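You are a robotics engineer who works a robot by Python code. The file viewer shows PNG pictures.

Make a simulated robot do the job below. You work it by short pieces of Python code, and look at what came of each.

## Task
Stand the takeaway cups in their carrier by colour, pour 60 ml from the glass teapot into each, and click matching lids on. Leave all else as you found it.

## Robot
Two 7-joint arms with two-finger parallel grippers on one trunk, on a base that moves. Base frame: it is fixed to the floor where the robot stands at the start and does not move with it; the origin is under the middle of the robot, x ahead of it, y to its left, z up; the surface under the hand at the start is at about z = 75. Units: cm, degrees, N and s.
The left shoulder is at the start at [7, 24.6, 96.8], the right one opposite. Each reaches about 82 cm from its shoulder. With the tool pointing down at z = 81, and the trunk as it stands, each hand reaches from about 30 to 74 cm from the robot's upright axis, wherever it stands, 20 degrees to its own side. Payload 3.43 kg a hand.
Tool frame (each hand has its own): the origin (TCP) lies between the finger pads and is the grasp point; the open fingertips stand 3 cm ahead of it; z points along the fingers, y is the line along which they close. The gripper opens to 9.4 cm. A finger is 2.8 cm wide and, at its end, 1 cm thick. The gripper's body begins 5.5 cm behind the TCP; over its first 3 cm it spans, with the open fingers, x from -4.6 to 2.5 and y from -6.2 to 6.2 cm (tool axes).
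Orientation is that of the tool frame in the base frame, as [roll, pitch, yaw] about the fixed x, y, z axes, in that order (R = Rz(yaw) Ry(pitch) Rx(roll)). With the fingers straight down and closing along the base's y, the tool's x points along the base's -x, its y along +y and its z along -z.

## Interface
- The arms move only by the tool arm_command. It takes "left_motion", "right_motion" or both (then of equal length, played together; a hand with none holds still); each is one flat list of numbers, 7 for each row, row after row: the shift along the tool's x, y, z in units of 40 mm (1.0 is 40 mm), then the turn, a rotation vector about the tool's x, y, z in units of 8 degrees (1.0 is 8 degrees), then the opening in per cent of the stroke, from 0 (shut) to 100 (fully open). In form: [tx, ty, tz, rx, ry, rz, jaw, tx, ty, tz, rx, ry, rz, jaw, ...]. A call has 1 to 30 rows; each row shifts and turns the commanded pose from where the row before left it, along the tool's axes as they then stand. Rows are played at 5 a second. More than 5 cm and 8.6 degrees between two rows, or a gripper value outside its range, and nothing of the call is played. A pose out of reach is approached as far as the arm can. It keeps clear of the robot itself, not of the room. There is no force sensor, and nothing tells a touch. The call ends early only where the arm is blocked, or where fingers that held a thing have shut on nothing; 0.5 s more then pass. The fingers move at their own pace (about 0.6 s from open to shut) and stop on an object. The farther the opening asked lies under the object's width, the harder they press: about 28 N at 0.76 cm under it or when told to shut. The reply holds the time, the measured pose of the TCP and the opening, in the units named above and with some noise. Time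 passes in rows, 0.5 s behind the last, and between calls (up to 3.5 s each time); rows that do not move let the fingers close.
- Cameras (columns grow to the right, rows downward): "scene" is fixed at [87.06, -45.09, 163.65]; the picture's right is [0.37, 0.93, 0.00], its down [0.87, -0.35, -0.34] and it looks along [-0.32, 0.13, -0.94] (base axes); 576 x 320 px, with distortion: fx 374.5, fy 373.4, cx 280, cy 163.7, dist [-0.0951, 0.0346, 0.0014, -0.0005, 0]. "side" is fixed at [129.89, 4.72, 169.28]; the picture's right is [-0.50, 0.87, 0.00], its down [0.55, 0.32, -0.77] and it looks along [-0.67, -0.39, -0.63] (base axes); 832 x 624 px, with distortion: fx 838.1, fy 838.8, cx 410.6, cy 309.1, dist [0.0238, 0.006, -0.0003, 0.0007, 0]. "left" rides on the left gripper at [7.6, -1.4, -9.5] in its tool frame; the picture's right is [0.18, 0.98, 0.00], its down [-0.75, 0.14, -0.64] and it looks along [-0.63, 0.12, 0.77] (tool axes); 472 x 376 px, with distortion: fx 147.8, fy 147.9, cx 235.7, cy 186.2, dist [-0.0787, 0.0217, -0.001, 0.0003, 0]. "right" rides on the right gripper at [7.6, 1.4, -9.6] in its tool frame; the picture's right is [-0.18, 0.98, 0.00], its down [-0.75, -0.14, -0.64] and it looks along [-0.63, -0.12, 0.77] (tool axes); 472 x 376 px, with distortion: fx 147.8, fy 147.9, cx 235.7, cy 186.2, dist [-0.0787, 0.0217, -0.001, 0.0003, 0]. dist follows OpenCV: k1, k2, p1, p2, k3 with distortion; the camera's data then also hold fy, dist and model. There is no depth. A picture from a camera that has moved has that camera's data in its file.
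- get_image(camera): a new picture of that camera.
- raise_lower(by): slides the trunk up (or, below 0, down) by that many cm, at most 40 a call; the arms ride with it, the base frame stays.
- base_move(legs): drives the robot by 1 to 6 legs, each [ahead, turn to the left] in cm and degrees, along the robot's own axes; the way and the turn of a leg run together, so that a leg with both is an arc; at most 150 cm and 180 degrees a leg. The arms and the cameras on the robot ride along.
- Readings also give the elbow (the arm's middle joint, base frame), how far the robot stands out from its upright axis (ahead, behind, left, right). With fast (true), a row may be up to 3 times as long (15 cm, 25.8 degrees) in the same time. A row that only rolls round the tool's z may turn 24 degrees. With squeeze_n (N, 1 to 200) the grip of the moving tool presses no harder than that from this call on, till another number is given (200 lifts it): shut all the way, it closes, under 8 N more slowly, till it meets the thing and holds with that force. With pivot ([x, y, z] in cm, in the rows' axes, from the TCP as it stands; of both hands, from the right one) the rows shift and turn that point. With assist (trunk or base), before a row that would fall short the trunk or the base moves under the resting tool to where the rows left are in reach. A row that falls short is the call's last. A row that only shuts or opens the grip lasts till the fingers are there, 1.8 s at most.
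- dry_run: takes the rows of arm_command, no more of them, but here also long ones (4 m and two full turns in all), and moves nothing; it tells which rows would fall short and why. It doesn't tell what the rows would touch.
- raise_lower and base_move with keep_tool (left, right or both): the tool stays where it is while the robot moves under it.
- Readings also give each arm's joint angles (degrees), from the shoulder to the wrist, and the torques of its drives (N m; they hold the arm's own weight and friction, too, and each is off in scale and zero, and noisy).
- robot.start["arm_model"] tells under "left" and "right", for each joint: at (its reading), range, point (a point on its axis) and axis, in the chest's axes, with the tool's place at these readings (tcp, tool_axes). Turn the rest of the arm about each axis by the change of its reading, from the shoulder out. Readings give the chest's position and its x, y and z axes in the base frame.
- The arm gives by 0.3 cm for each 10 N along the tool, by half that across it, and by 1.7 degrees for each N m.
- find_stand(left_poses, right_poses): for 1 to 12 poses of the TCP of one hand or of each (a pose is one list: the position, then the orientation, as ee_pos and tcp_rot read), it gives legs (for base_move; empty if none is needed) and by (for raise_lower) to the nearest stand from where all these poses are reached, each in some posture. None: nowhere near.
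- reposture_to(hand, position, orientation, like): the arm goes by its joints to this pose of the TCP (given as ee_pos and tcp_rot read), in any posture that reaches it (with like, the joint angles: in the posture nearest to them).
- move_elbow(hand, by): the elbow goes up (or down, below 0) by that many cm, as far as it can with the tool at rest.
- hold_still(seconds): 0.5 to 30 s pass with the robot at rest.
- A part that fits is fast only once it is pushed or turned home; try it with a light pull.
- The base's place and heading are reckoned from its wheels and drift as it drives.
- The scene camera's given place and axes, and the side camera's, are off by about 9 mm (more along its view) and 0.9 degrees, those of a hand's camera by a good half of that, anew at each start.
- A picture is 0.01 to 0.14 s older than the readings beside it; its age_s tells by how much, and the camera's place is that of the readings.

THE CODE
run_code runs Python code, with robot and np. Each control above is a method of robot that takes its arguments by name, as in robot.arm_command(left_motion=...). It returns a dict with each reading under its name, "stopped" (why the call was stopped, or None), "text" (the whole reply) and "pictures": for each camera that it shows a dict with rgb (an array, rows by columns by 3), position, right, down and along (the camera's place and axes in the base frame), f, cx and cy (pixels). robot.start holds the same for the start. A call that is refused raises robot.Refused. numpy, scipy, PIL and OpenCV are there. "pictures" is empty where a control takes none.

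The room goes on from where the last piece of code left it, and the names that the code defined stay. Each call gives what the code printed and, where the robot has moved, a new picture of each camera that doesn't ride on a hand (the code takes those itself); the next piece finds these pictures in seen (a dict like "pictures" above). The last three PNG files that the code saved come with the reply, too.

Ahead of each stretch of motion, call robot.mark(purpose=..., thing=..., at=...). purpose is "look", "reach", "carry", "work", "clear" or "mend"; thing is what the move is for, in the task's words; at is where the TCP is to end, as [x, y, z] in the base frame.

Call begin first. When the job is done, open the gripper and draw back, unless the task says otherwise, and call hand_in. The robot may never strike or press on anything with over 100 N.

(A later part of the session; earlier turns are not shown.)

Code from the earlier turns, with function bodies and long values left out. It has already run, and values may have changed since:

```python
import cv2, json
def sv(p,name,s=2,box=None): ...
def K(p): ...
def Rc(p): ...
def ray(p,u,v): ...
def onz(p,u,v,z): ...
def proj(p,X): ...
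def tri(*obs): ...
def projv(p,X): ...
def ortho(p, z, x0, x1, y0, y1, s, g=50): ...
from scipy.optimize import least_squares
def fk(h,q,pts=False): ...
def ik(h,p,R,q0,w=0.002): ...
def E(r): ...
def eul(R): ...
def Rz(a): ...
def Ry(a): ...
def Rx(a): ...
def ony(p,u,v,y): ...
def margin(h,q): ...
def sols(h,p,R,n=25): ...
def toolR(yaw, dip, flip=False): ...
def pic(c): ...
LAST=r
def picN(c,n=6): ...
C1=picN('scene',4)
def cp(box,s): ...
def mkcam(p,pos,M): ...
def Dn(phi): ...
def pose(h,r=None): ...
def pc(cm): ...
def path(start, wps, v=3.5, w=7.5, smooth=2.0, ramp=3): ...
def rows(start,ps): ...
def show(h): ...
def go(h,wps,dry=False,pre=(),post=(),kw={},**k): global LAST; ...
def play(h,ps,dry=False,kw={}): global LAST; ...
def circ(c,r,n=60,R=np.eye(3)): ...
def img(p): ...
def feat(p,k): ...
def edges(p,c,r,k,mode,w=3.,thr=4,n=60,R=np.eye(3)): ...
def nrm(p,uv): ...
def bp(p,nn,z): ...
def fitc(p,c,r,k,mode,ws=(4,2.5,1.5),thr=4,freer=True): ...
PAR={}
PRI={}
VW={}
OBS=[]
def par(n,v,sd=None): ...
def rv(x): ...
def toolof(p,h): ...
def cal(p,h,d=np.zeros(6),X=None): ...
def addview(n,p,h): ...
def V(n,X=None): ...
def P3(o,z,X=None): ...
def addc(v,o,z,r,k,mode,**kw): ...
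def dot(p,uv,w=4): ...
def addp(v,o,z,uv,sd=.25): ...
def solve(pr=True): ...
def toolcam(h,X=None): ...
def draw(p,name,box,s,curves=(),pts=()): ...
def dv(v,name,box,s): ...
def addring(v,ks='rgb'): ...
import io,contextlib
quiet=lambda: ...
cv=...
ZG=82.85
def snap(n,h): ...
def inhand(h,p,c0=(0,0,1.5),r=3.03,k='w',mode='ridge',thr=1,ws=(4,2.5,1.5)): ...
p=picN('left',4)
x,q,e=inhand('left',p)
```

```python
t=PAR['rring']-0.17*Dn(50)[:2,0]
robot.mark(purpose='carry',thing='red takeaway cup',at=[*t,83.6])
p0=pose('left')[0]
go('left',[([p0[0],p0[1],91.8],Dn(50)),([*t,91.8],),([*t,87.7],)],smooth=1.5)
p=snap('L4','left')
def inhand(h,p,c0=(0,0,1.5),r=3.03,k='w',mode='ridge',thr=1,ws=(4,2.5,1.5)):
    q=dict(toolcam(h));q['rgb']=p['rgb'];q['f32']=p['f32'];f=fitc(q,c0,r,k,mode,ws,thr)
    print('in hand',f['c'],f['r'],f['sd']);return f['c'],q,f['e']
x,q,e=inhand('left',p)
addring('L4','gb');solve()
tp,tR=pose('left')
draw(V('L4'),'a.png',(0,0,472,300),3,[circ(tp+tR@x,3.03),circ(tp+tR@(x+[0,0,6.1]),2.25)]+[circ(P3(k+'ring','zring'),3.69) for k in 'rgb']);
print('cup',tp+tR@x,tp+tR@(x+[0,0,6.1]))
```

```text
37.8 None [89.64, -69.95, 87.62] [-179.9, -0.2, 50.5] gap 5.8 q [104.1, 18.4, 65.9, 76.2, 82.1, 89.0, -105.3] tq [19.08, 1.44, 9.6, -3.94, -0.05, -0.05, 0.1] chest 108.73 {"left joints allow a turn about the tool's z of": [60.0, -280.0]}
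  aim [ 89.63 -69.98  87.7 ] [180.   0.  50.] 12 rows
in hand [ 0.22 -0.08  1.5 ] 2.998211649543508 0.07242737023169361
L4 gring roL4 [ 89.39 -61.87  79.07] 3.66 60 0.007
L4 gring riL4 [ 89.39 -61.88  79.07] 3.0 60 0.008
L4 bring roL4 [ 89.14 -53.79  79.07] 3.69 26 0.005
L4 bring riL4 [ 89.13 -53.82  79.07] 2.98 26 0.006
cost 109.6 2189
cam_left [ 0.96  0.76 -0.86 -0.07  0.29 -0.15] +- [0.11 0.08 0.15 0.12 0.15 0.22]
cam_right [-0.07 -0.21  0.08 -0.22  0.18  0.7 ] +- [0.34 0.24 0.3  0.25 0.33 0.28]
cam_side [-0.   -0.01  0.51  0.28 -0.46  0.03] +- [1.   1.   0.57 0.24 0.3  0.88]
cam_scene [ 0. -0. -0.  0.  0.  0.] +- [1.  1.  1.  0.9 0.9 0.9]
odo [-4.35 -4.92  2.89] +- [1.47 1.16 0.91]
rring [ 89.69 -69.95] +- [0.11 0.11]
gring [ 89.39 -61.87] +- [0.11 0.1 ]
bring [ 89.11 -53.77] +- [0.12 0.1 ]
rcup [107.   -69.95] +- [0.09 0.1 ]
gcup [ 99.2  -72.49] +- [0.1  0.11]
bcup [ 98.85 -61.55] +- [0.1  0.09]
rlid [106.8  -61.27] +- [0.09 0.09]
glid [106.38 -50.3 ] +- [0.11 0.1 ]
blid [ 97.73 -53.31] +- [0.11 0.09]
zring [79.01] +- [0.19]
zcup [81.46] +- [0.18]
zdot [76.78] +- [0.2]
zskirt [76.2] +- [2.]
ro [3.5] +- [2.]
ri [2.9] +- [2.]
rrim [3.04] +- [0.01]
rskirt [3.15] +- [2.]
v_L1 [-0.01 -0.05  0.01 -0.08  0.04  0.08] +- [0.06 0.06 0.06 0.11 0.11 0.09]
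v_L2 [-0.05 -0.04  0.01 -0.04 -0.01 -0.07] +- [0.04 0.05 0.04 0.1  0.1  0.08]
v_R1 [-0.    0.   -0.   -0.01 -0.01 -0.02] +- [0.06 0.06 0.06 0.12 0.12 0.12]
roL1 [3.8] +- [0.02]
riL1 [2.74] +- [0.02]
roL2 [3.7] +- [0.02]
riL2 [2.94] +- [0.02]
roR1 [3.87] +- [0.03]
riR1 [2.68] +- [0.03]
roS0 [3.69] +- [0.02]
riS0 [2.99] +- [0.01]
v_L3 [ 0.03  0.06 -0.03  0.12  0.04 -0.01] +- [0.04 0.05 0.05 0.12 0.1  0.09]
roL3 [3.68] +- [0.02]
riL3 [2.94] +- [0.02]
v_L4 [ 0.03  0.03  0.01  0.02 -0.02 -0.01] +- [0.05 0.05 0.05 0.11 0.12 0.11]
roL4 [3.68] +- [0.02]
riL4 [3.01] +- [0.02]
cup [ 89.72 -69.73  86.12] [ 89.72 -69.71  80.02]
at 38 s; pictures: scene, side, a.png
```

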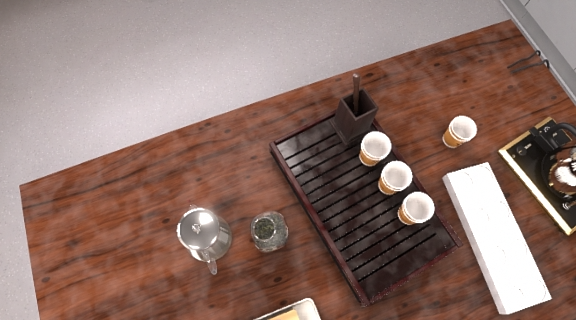

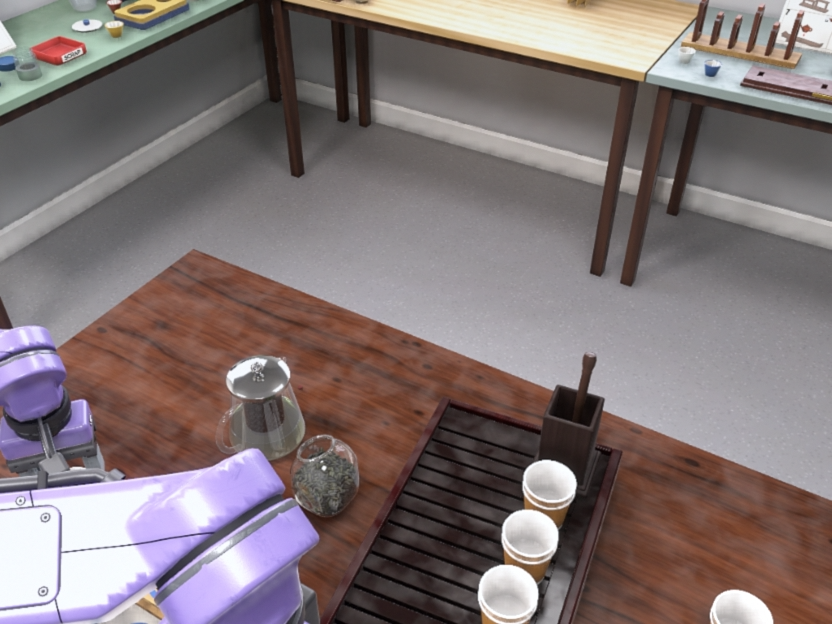

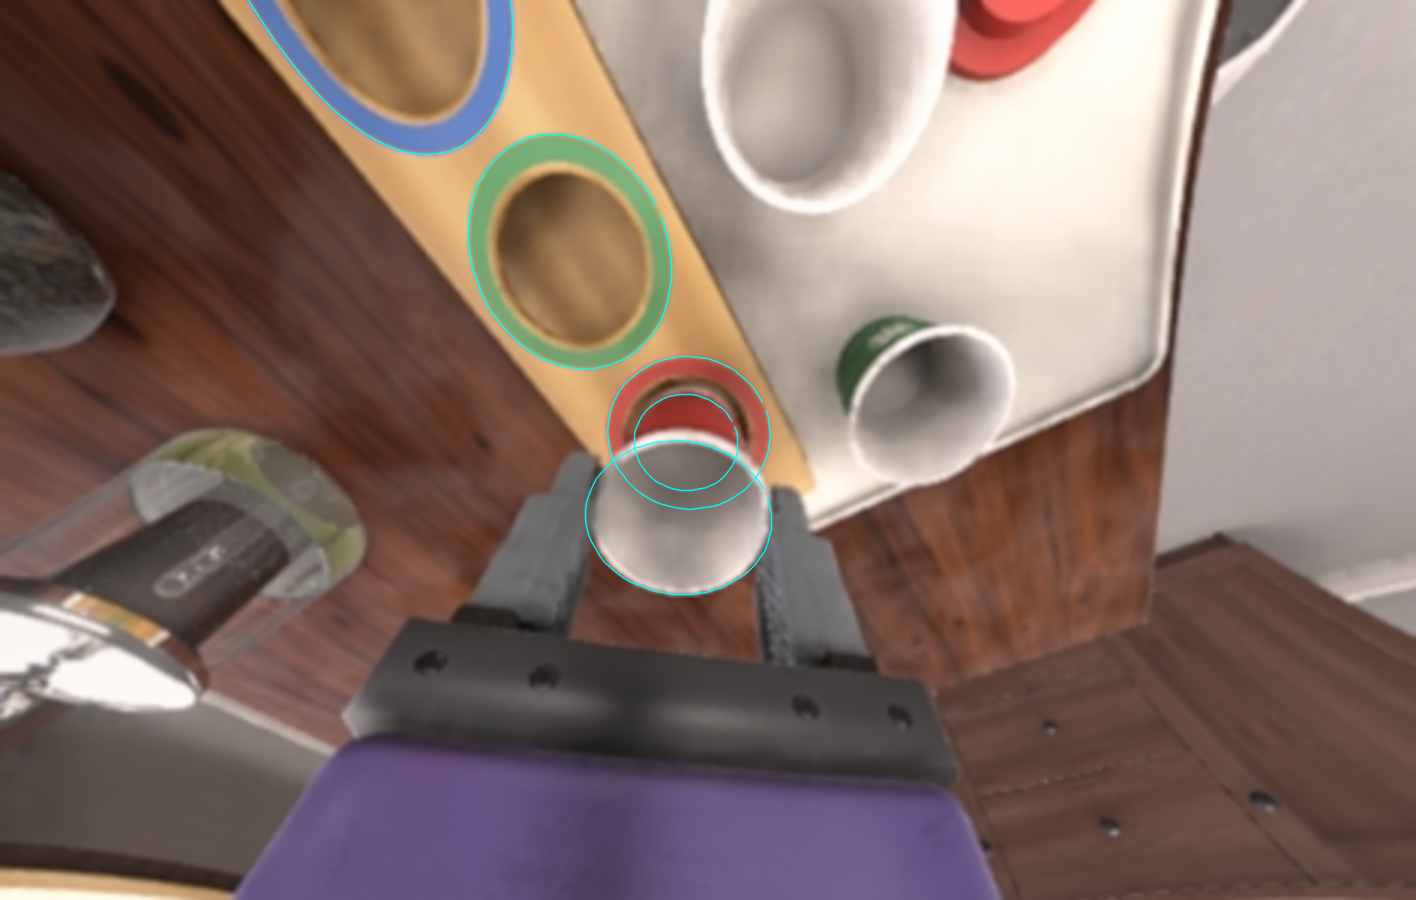

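```python
t=np.array([89.58,-70.17])
go('left',[([*t,86],Dn(50)),([*t,83.5],)],v=1.2,ramp=2,kw=dict(squeeze_n=3))
p=snap('L5','left');x,q,e=inhand('left',p);addring('L5','g')
tp,tR=pose('left')
draw(V('L5'),'a.png',(60,0,400,260),4,[circ(tp+tR@x,3.03)]+[circ(P3(k+'ring','zring'),3.69) for k in 'rgb']);
```

```text
39.7 None [89.44, -70.05, 83.43] [-179.8, 0.5, 50.0] gap 5.89 q [99.7, 17.2, 64.7, 74.2, 80.7, 84.8, -104.3] tq [19.4, 0.1, 8.49, -3.2, 0.09, 0.06, 0.16] chest 108.73 {"left joints allow a turn about the tool's z of": [60.0, -280.0]}
  aim [ 89.58 -70.17  83.5 ] [180.   0.  50.] 6 rows
in hand [-0.17  0.08  1.5 ] 3.1400311270603223 0.06284670541955666
L5 gring roL5 [ 89.37 -62.1   79.01] 3.69 60 0.005
L5 gring riL5 [ 89.37 -62.11  79.01] 3.01 60 0.007
at 40 s; pictures: scene, side, a.png
```

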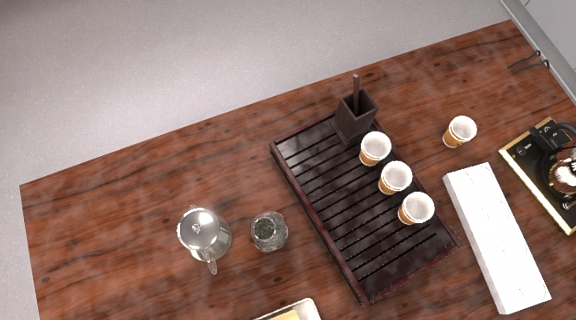

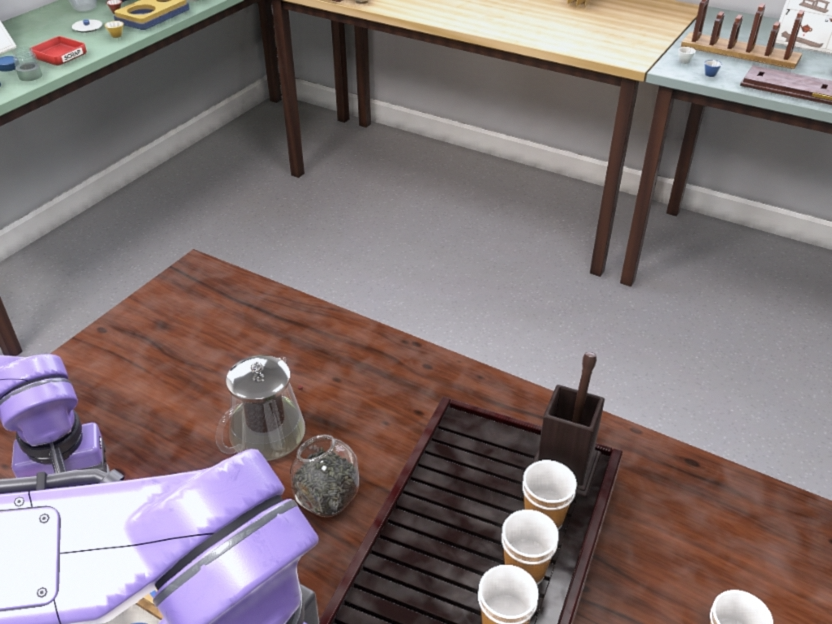

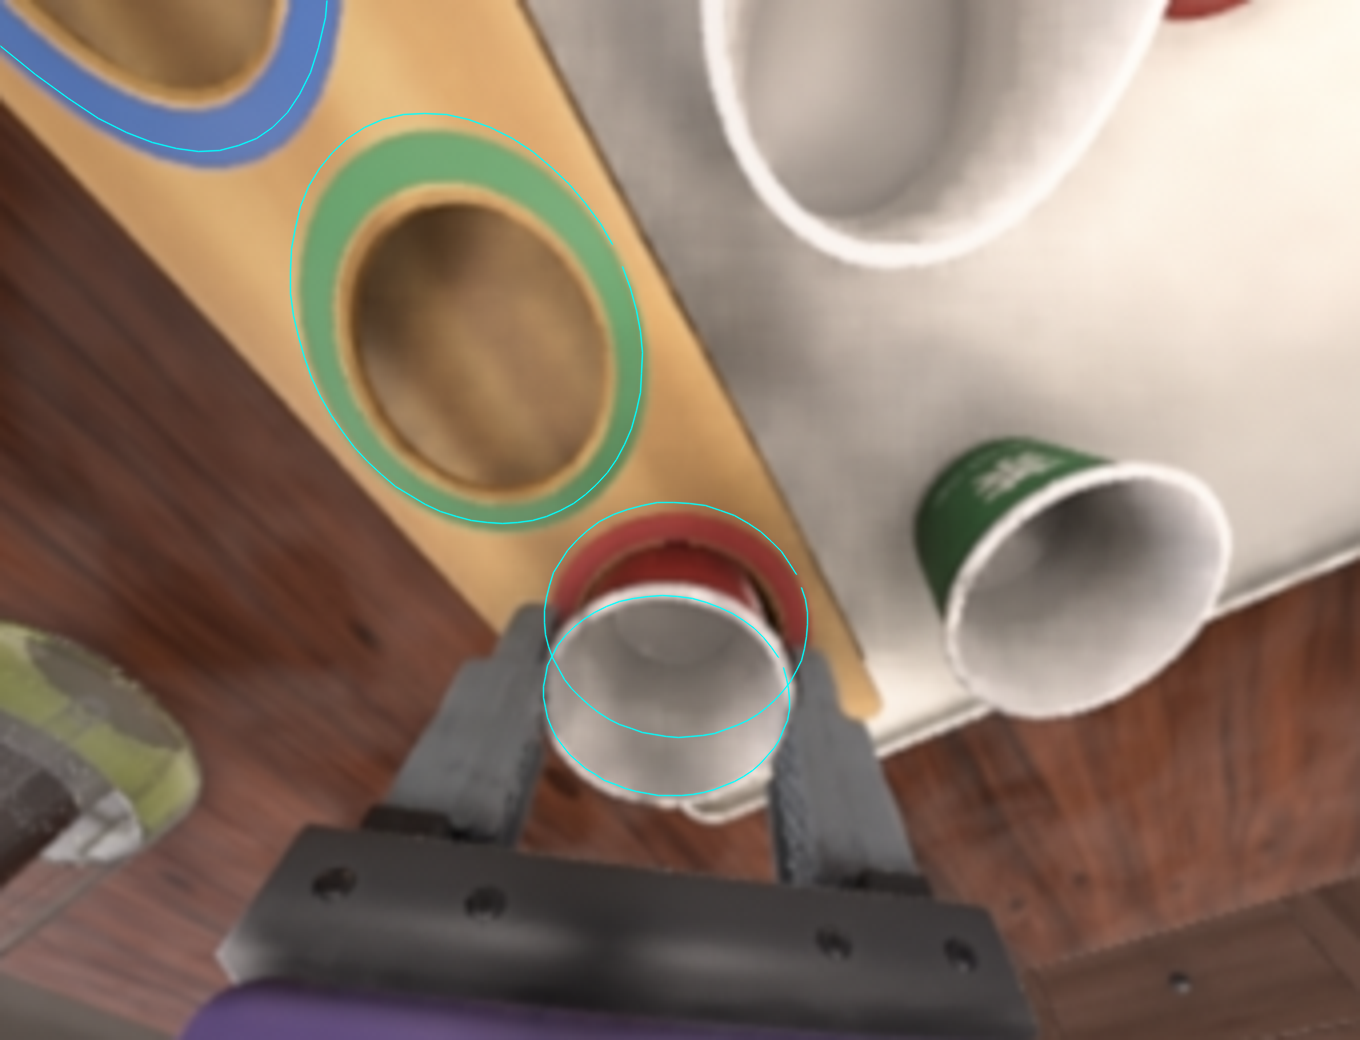

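```python
print(fitc(V('L5'),P3('gcup','zcup'),3.03,'w','ridge',thr=1)['c'],fitc(V('L4'),P3('gcup','zcup'),3.03,'w','ridge',thr=1)['c'],toolof(VW['L5'][0],'left')[0])
p0=pose('left')[0];g=PAR['gcup']
robot.mark(purpose='clear',thing='red takeaway cup',at=list(p0))
go('left',[],post=[pc(8.0)])
robot.mark(purpose='reach',thing='green takeaway cup',at=[*g,ZG])
go('left',[([p0[0],p0[1],87.5],Dn(52)),([*g,87.5],Dn(88)),([*g,ZG],)],v=2.5,smooth=1.0)
p=snap('L6','left')
for k in 'gb': addc('L6',k+'cup','zcup','rrim','w','ridge',thr=1,ws=(3,2))
addring('L6','g')
draw(V('L6'),'a.png',(0,0,400,280),3.5,[circ(P3(k+'ring','zring'),3.69) for k in 'rgb']+[circ(np.r_[PAR['rring'],81.9],3.03)]+[circ(P3(k+'cup','zcup'),3.03) for k in 'gb']);
```

```text
[ 99.17 -72.76  81.46] [ 99.13 -72.51  81.46] [ 89.4  -70.13  83.4 ]
40.3 None [89.43, -69.95, 83.26] [179.5, 0.3, 49.9] gap 8.0 q [99.5, 16.8, 64.6, 73.5, 80.9, 85.3, -104.8] tq [19.71, 0.74, 9.33, -3.77, 0.13, 0.14, 0.04] chest 108.73 {"left joints allow a turn about the tool's z of": [60.0, -280.0]}
  aim [ 89.44 -70.05  83.43] [-179.8    0.5   50. ] 1 rows
43.2 None [99.18, -72.68, 82.85] [-179.8, -0.2, 87.7] gap 8.0 q [102.1, 33.1, 65.2, 103.4, 72.2, 83.1, -51.2] tq [16.43, 1.26, 9.92, -1.34, -0.05, -0.05, 0.14] chest 108.68 {"left joints allow a turn about the tool's z of": [120.0, -290.0]}
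  aim [ 99.2  -72.49  82.85] [-180.    0.   88.] 12 rows
L6 gcup rrim [ 99.13 -72.55  81.46] 3.05 49 0.027
L6 bcup rrim [ 98.77 -61.63  81.46] 3.11 32 0.015
L6 gring roL6 [ 89.37 -61.94  79.01] 3.69 28 0.006
L6 gring riL6 [ 89.37 -61.97  79.01] 2.99 28 0.005
at 43 s; pictures: scene, side, a.png
```

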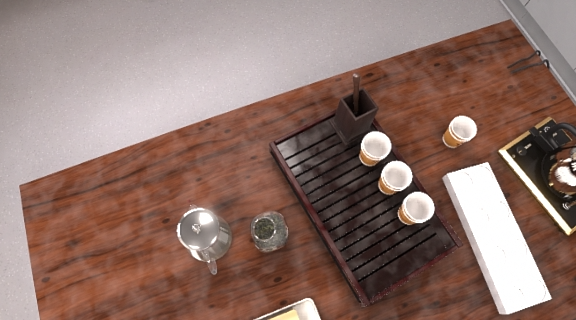

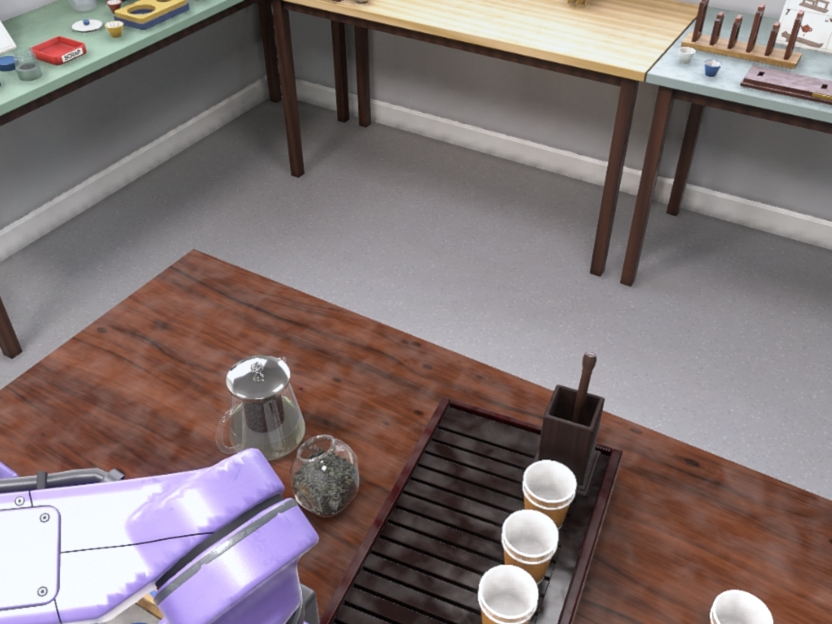

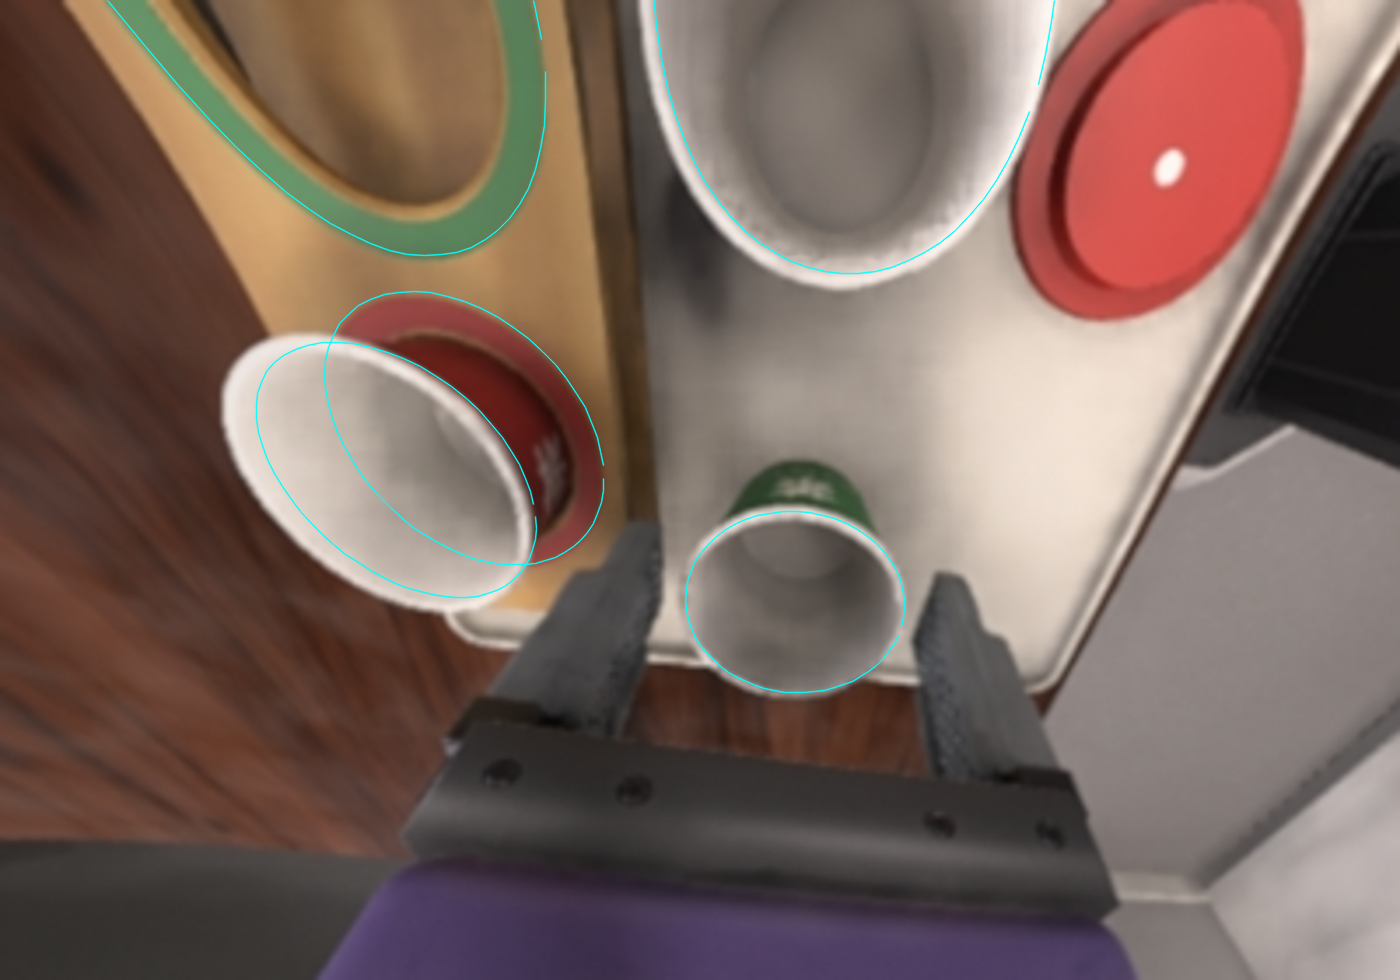

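```python
def fit3(q,c0,r=3.04,k='w',mode='ridge',thr=1,ws=(5,3,2),t0=(0,0),reg=.01):
    x=np.r_[c0,t0].astype(float)
    for w in ws:
        e=edges(q,x[:3],r,k,mode,w,thr,R=rv([x[3],x[4],0]));D=nrm(q,e)@Rc(q).T
        def f(x):
            n=rv([x[3],x[4],0])[:,2];Y=q['position']+D*(((x[:3]-q['position'])@n)/(D@n))[:,None]
            return np.r_[np.linalg.norm(Y-x[:3],axis=1)-r,x[3:]*reg]
        s=least_squares(f,x,loss='soft_l1',f_scale=.03);x=s.x
    print('fit',x,len(e),np.median(np.abs(s.fun)).round(3));return x,e
addring('L6','rg');addp('L6','rlid','zdot',dot(VW['L6'][0],proj(V('L6'),P3('rlid','zdot'))[0],9))
addc('L5','gcup','zcup','rrim','w','ridge',thr=1);addc('L4','gcup','zcup','rrim','w','ridge',thr=1)
for n in PAR:
    if n.startswith('v_'): PRI[n]=(np.zeros(6),np.array([.1]*3+[.15]*3))
solve(False);print({k:PAR[k] for k in ['cam_left','rring','gring','bring','gcup','bcup','zcup','zring','v_L5','v_L6']})
x,e=fit3(V('L6'),[89.6,-70,82.4]);x2,e=fit3(V('L6'),[89.6,-70,82.4],reg=10)
draw(V('L6'),'a.png',(40,60,200,200),7,[circ(x[:3],3.04,R=rv([x[3],x[4],0]))],[e]);
```

```text
L6 rring roL6 [ 89.65 -70.06  79.01] 3.69 35 0.01
L6 rring riL6 [ 89.67 -70.01  79.01] 2.98 32 0.02
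L6 gring roL6 [ 89.37 -61.94  79.01] 3.69 28 0.006
L6 gring riL6 [ 89.37 -61.97  79.01] 2.99 28 0.005
L5 gcup rrim [ 99.17 -72.76  81.46] 3.06 53 0.022
L4 gcup rrim [ 99.13 -72.51  81.46] 3.05 55 0.023
cost 135.6 2639
{'cam_left': array([ 0.98,  0.74, -0.82, -0.01,  0.15, -0.39]), 'rring': array([ 89.67, -70.05]), 'gring': array([ 89.35, -61.97]), 'bring': array([ 89.03, -53.88]), 'gcup': array([ 99.16, -72.57]), 'bcup': array([ 98.77, -61.64]), 'zcup': array([81.41]), 'zring': array([79.01]), 'v_L5': array([-0.01,  0.16, -0.04, -0.02, -0.01,  0.  ]), 'v_L6': array([ 0.02,  0.04,  0.  , -0.15,  0.15, -0.04])}
fit [ 89.76 -69.82  82.55  -0.13  -0.28] 60 0.01
fit [ 89.75 -69.83  82.54  -0.    -0.  ] 60 0.011
at 43 s; pictures: a.png
```

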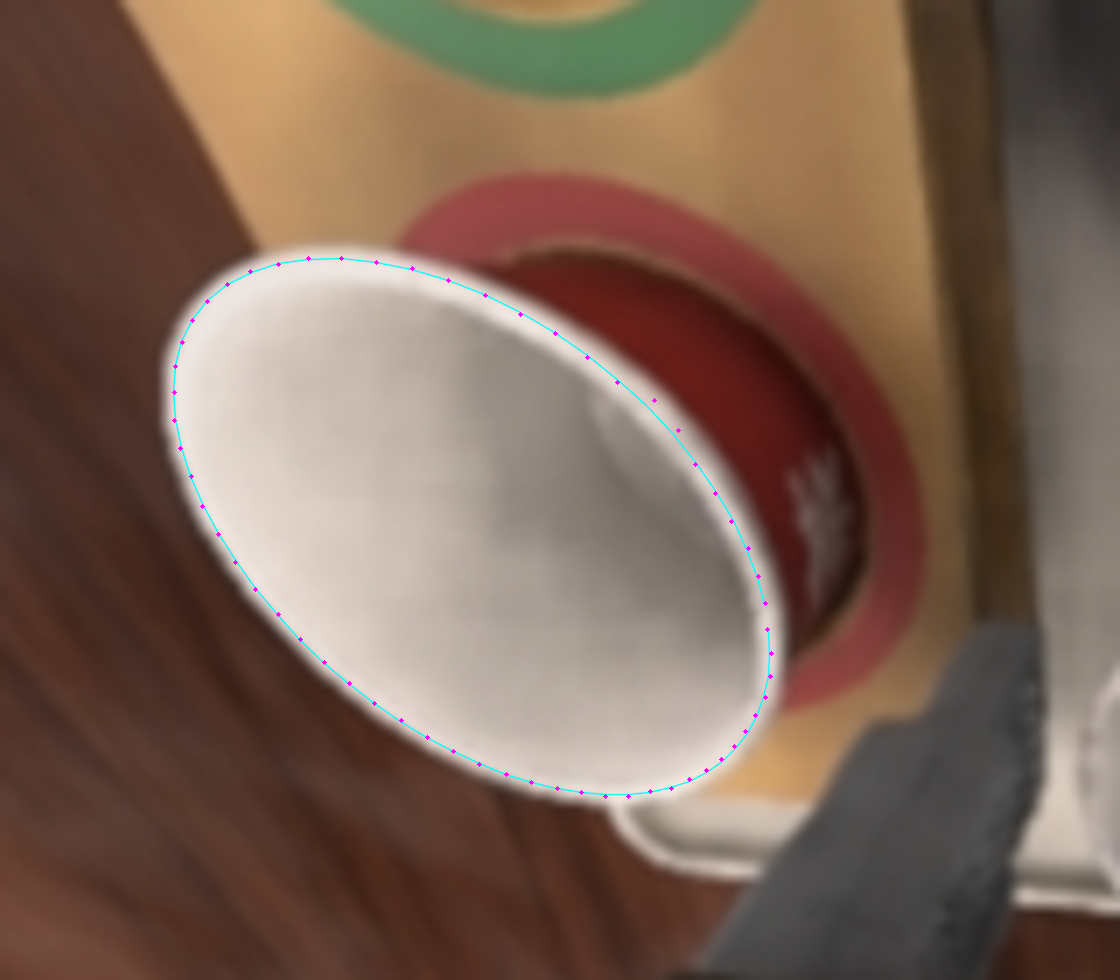

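```python
fit3(V('L6'),P3('gcup','zcup'),reg=10,ws=(2,1.5))
go('left',[],post=[0],kw=dict(squeeze_n=3))
p0=pose('left')[0];off=PAR['gcup']-p0[:2];off[0]=0;t=PAR['gring']-off;print(off)
assert 5.6<LAST['left_finger_gap']<6.35
robot.mark(purpose='carry',thing='green takeaway cup',at=[*t,p0[2]+1])
go('left',[([p0[0],p0[1],91.8],Dn(88)),([*t,91.8],Dn(92)),([*t,p0[2]+1.05],)],smooth=1.3,v=3,ramp=4)
p=snap('L7','left');x,q,e=inhand('left',p);addring('L7','b')
draw(V('L7'),'a.png',(60,0,400,260),4,[circ(P3(k+'ring','zring'),3.69) for k in 'rgb']);
```

```text
fit [ 99.14 -72.48  81.51  -0.     0.  ] 54 0.023
44.7 None [99.15, -72.68, 82.88] [-179.8, -0.2, 87.8] gap 6.15 q [102.2, 33.1, 65.2, 103.4, 72.3, 83.1, -51.3] tq [16.62, 0.04, 10.43, -2.0, 0.06, 0.0, 0.1] chest 108.68 {"left joints allow a turn about the tool's z of": [120.0, -290.0]}
  aim [ 99.18 -72.68  82.85] [-179.8   -0.2   87.7] 1 rows
[0.   0.11]
48.1 None [89.33, -62.16, 84.17] [180.0, -0.1, 92.0] gap 5.86 q [96.8, 4.9, 68.7, 63.5, 79.7, 88.9, -61.1] tq [18.98, 0.84, 7.89, -3.85, -0.1, -0.16, 0.11] chest 108.69 {"left joints allow a turn about the tool's z of": [110.0, -240.0]}
  aim [ 89.35 -62.09  83.93] [180.   0.  92.] 15 rows
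in hand [ 0.18 -0.    1.5 ] 2.985338094291193 0.08646001983333969
L7 bring roL7 [ 89.18 -53.9   79.01] 3.72 60 0.006
L7 bring riL7 [ 89.18 -53.91  79.01] 3.02 60 0.007
at 48 s; pictures: scene, side, a.png
```

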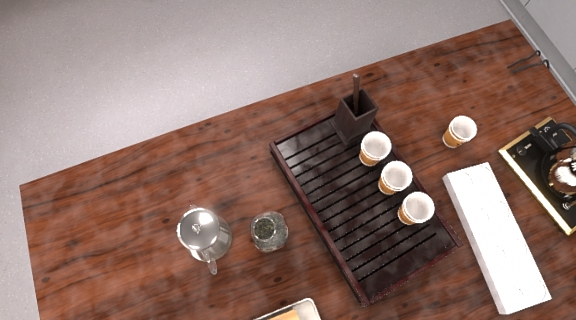

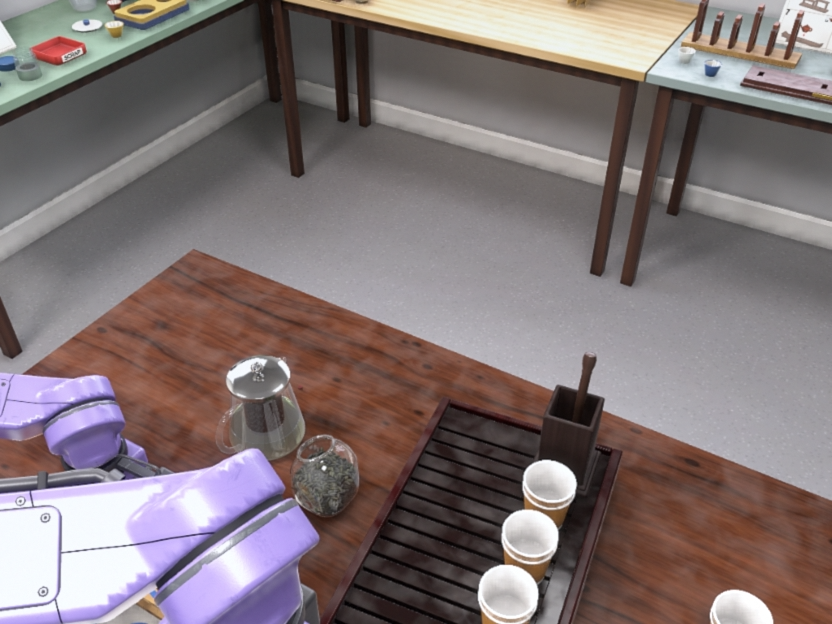

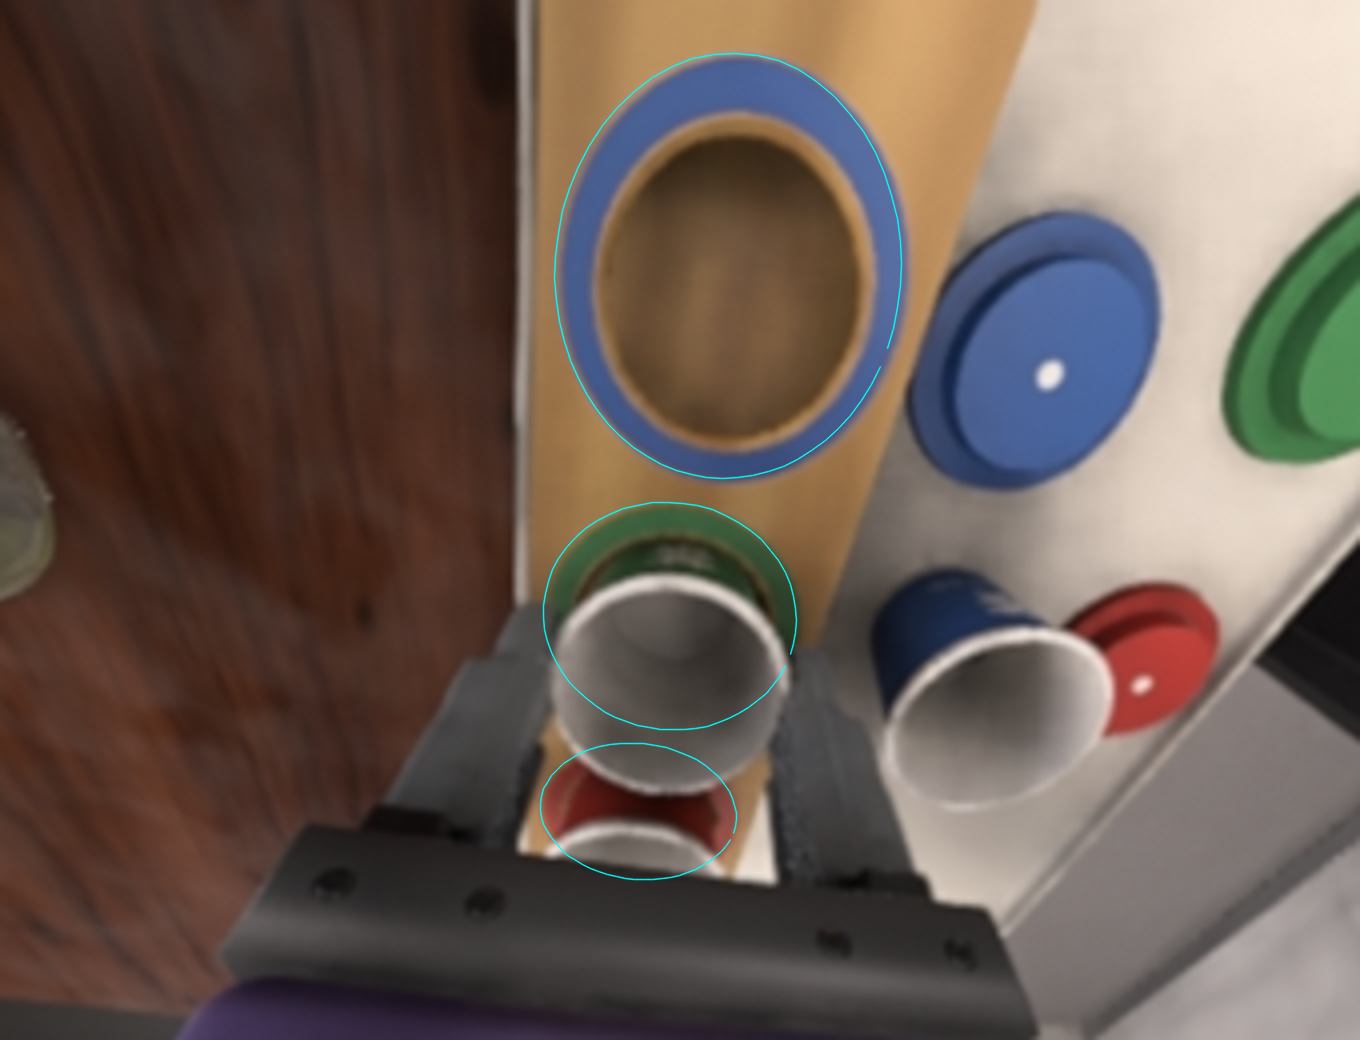

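```python
addc('L7','bcup','zcup','rrim','w','ridge',thr=1)
for k in 'br': addp('L7',k+'lid','zdot',dot(VW['L7'][0],proj(V('L7'),P3(k+'lid','zdot'))[0],6 if k=='b' else 4))
p0=pose('left')[0];g=PAR['bcup']
go('left',[([*t,83.9],Dn(92))],post=[0,pc(8.0)],ramp=1)
robot.mark(purpose='reach',thing='blue takeaway cup',at=[*g,ZG])
go('left',[([p0[0],p0[1],88],Dn(94)),([*g,87.8],Dn(133)),([*g,ZG],Dn(135))],v=2.5,smooth=1.0)
p=snap('L8','left')
addc('L8','bcup','zcup','rrim','w','ridge',thr=1,ws=(3,2));addring('L8','b')
par('zin',82.45,1);par('rin',PAR['rring'],.5);par('gin',PAR['gring'],.5)
addc('L8','gin','zin','rrim','w','ridge',thr=1,ws=(5,3,2));addc('L8','rin','zin','rrim','w','ridge',thr=1,ws=(5,3,2));addc('L6','rin','zin','rrim','w','ridge',thr=1)
solve(False);print({k:PAR[k] for k in ['cam_left','rring','gring','bring','rin','gin','bcup','zcup','zin','zring','v_L7','v_L8']})
dv('L8','a.png',(0,0,400,280),3.5);
```

```text
L7 bcup rrim [ 98.9  -61.68  81.41] 3.09 59 0.019
49.1 None [89.38, -61.99, 83.78] [-179.9, -0.1, 92.0] gap 8.0 q [96.3, 4.7, 68.6, 63.3, 79.6, 88.4, -60.7] tq [20.12, 1.37, 8.64, -3.25, 0.07, 0.02, 0.05] chest 108.68 {"left joints allow a turn about the tool's z of": [110.0, -240.0]}
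  aim [ 89.35 -62.09  83.9 ] [180.   0.  92.] 4 rows
52.1 None [98.92, -61.55, 82.92] [-179.9, 0.2, 135.0] gap 8.0 q [98.0, 14.1, 70.3, 90.5, 72.8, 86.1, 1.8] tq [17.25, 1.23, 10.45, -2.25, -0.07, -0.06, 0.12] chest 108.68 {"left joints allow a turn about the tool's z of": [170.0, -240.0]}
  aim [ 98.77 -61.64  82.85] [180.   0. 135.] 12 rows
L8 bcup rrim [ 98.87 -61.54  81.41] 3.15 52 0.032
L8 bring roL8 [ 89.16 -53.66  79.01] 3.72 28 0.004
L8 bring riL8 [ 89.18 -53.68  79.01] 3.0 25 0.006
L8 gin rrim [ 89.48 -61.69  82.45] 3.12 60 0.009
L8 rin rrim [ 89.73 -69.73  82.45] 3.07 60 0.03
L6 rin rrim [ 89.68 -69.87  82.45] 3.06 58 0.016
cost 182.9 3126
{'cam_left': array([ 1.02,  0.69, -0.87,  0.06,  0.12, -0.42]), 'rring': array([ 89.69, -69.95]), 'gring': array([ 89.37, -61.9 ]), 'bring': array([ 89.06, -53.83]), 'rin': array([ 89.7 , -69.76]), 'gin': array([ 89.45, -61.75]), 'bcup': array([ 98.74, -61.56]), 'zcup': array([81.51]), 'zin': array([82.57]), 'zring': array([79.17]), 'v_L7': array([-0.04,  0.04, -0.01,  0.03,  0.01, -0.02]), 'v_L8': array([ 0.01, -0.08, -0.1 , -0.22,  0.22,  0.17])}
at 52 s; pictures: scene, side, a.png
```

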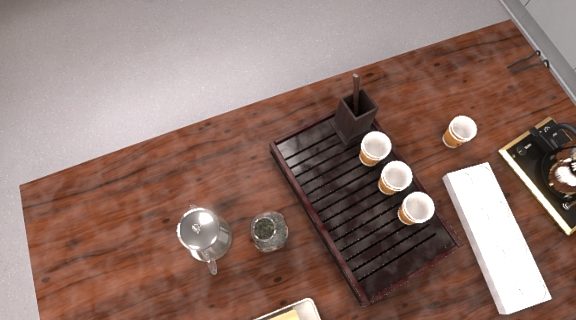

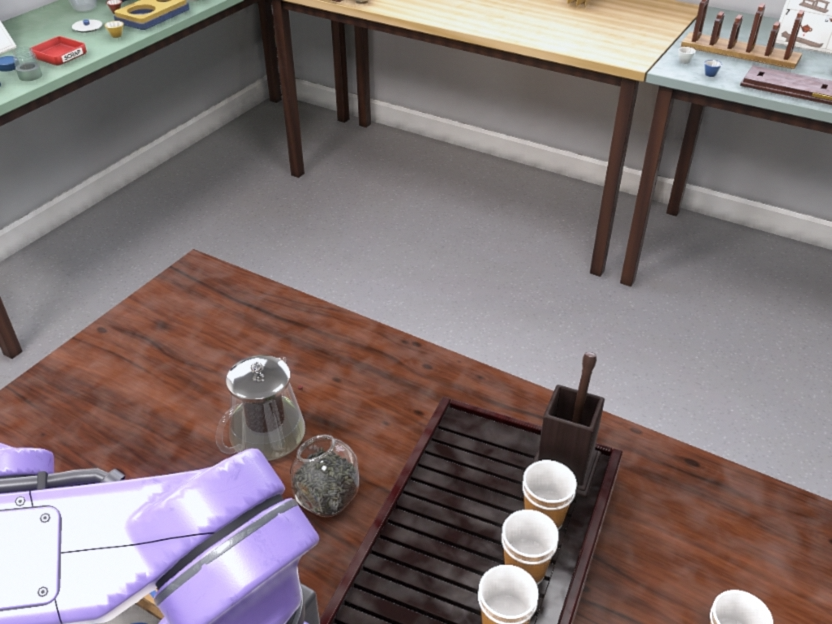

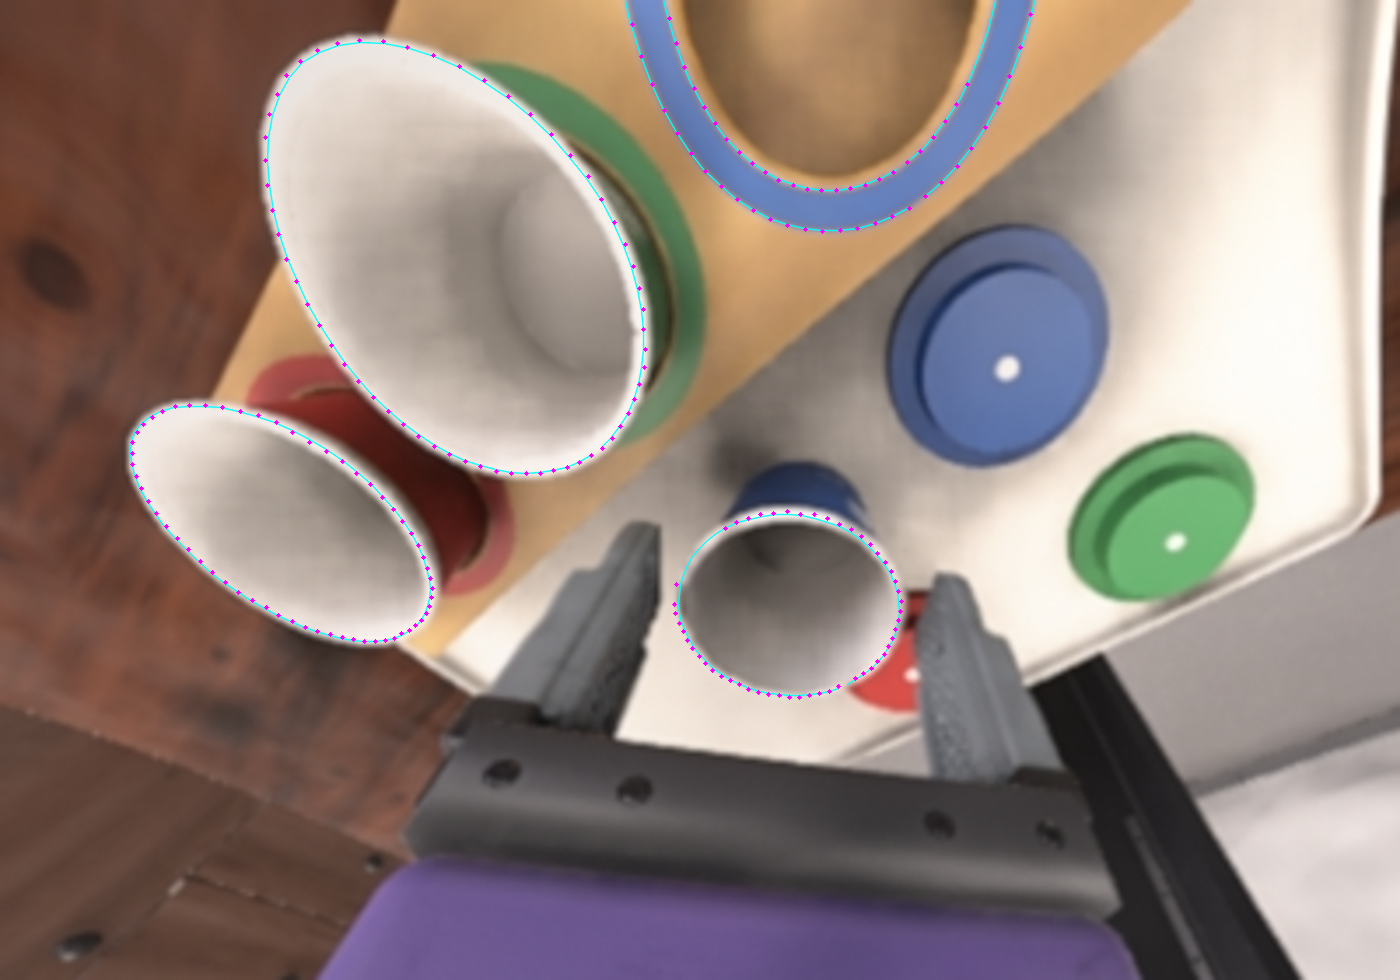

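```python
for k in 'bg': addp('L8',k+'lid','zdot',dot(VW['L8'][0],proj(V('L8'),P3(k+'lid','zdot'))[0],6 if k=='b' else 5))
go('left',[],post=[0],kw=dict(squeeze_n=3))
p0,R0=pose('left');off=R0[:2,0]*((PAR['bcup']-p0[:2])@R0[:2,0]);t=PAR['bring']-off;print(off)
assert 5.6<LAST['left_finger_gap']<6.35
robot.mark(purpose='carry',thing='blue takeaway cup',at=[*t,p0[2]+1])
go('left',[([p0[0],p0[1],91.5],Dn(135)),([*t,91.5],),([*t,p0[2]+1.0],)],smooth=1.3,v=3,ramp=4,post=[0])
p=snap('L9','left');x,q,e=inhand('left',p);addring('L9','b')
draw(V('L9'),'a.png',(0,0,400,280),3.5,[circ(P3(k+'ring','zring'),3.69) for k in 'rgb']);
```

```text
53.5 None [98.88, -61.52, 82.94] [-179.9, 0.2, 135.0] gap 6.3 q [98.0, 14.0, 70.3, 90.4, 72.9, 86.1, 1.7] tq [18.12, 1.76, 10.67, -1.96, 0.14, 0.12, 0.06] chest 108.68 {"left joints allow a turn about the tool's z of": [170.0, -240.0]}
  aim [ 98.92 -61.55  82.92] [-179.9    0.2  135. ] 1 rows
[-0.05  0.05]
56.7 None [89.3, -53.91, 83.97] [179.8, -0.2, 135.1] gap 5.96 q [92.6, -12.1, 70.3, 43.1, 79.0, 93.3, -21.9] tq [17.8, 1.09, 5.95, -3.65, 0.08, 0.08, 0.0] chest 108.69 {"left joints allow a turn about the tool's z of": [150.0, -190.0]}
  aim [ 89.12 -53.88  83.94] [180.   0. 135.] 15 rows
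in hand [ 0.09 -0.07  1.5 ] 3.0146728544847727 0.05913411092507012
L9 bring roL9 [ 89.16 -53.74  79.17] 3.66 28 0.007
L9 bring riL9 [ 89.18 -53.77  79.17] 3.05 30 0.014
at 57 s; pictures: scene, side, a.png
```

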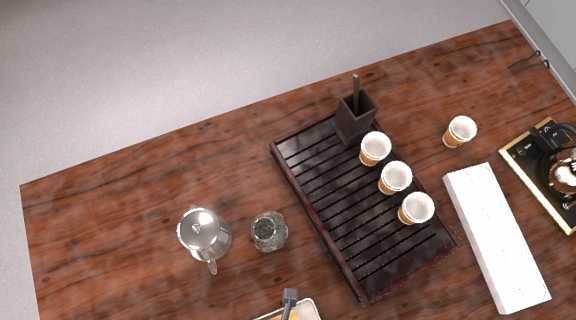

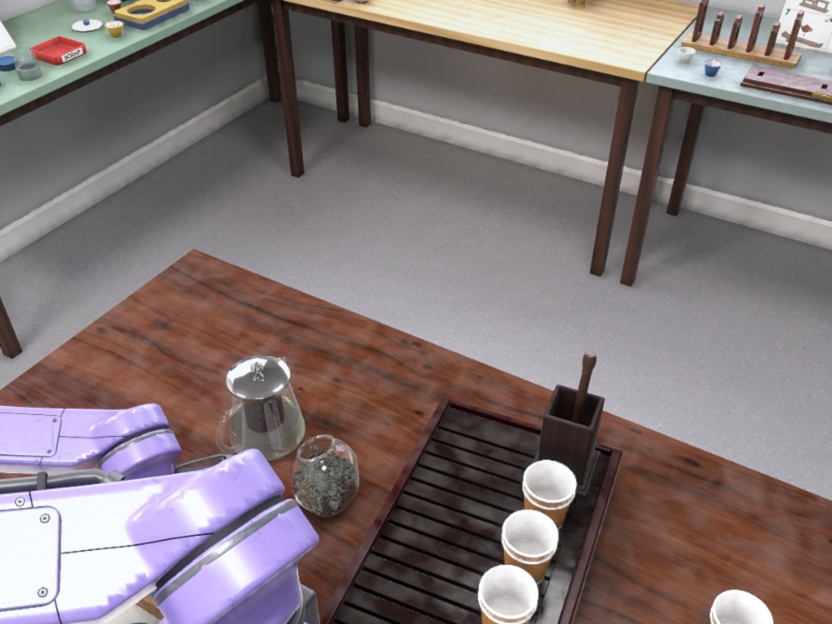

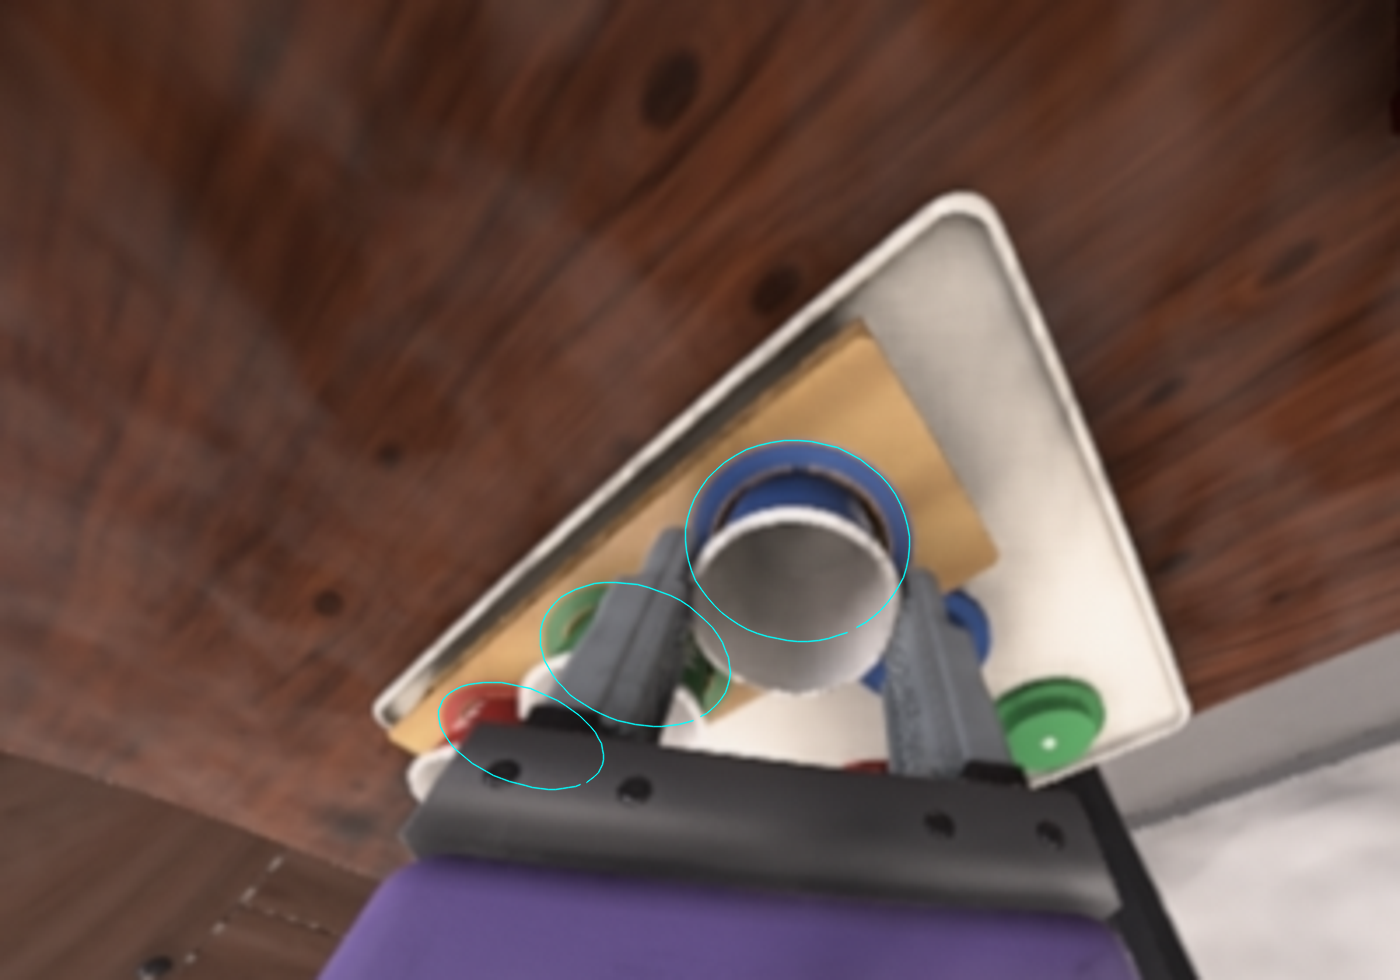

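```python
addview('C0',C1,'scene')
ims=[ortho(V(v),75,55,92,-82,-38,15,10) for v in ['L9','S0','C0','L5']]
sv(np.vstack([np.hstack(ims[:2]),np.hstack(ims[2:])]),'a.png',1)
S2=picN('side',10);C2=picN('scene',10)
def enh(p,box,s,g=1.):
    I=img(p)[box[1]:box[3],box[0]:box[2]];I=cv2.resize(I,None,fx=s,fy=s,interpolation=cv2.INTER_CUBIC);lo,hi=np.percentile(I,[.5,93])
    return (np.clip((I-lo)/(hi-lo),0,1)**g*255).astype(np.uint8)
sv(enh(S2,(205,345,320,470),9),'b.png',1);sv(enh(C2,(165,195,245,285),12),'c.png',1)
```

```text
at 57 s; pictures: a.png, b.png, c.png
```

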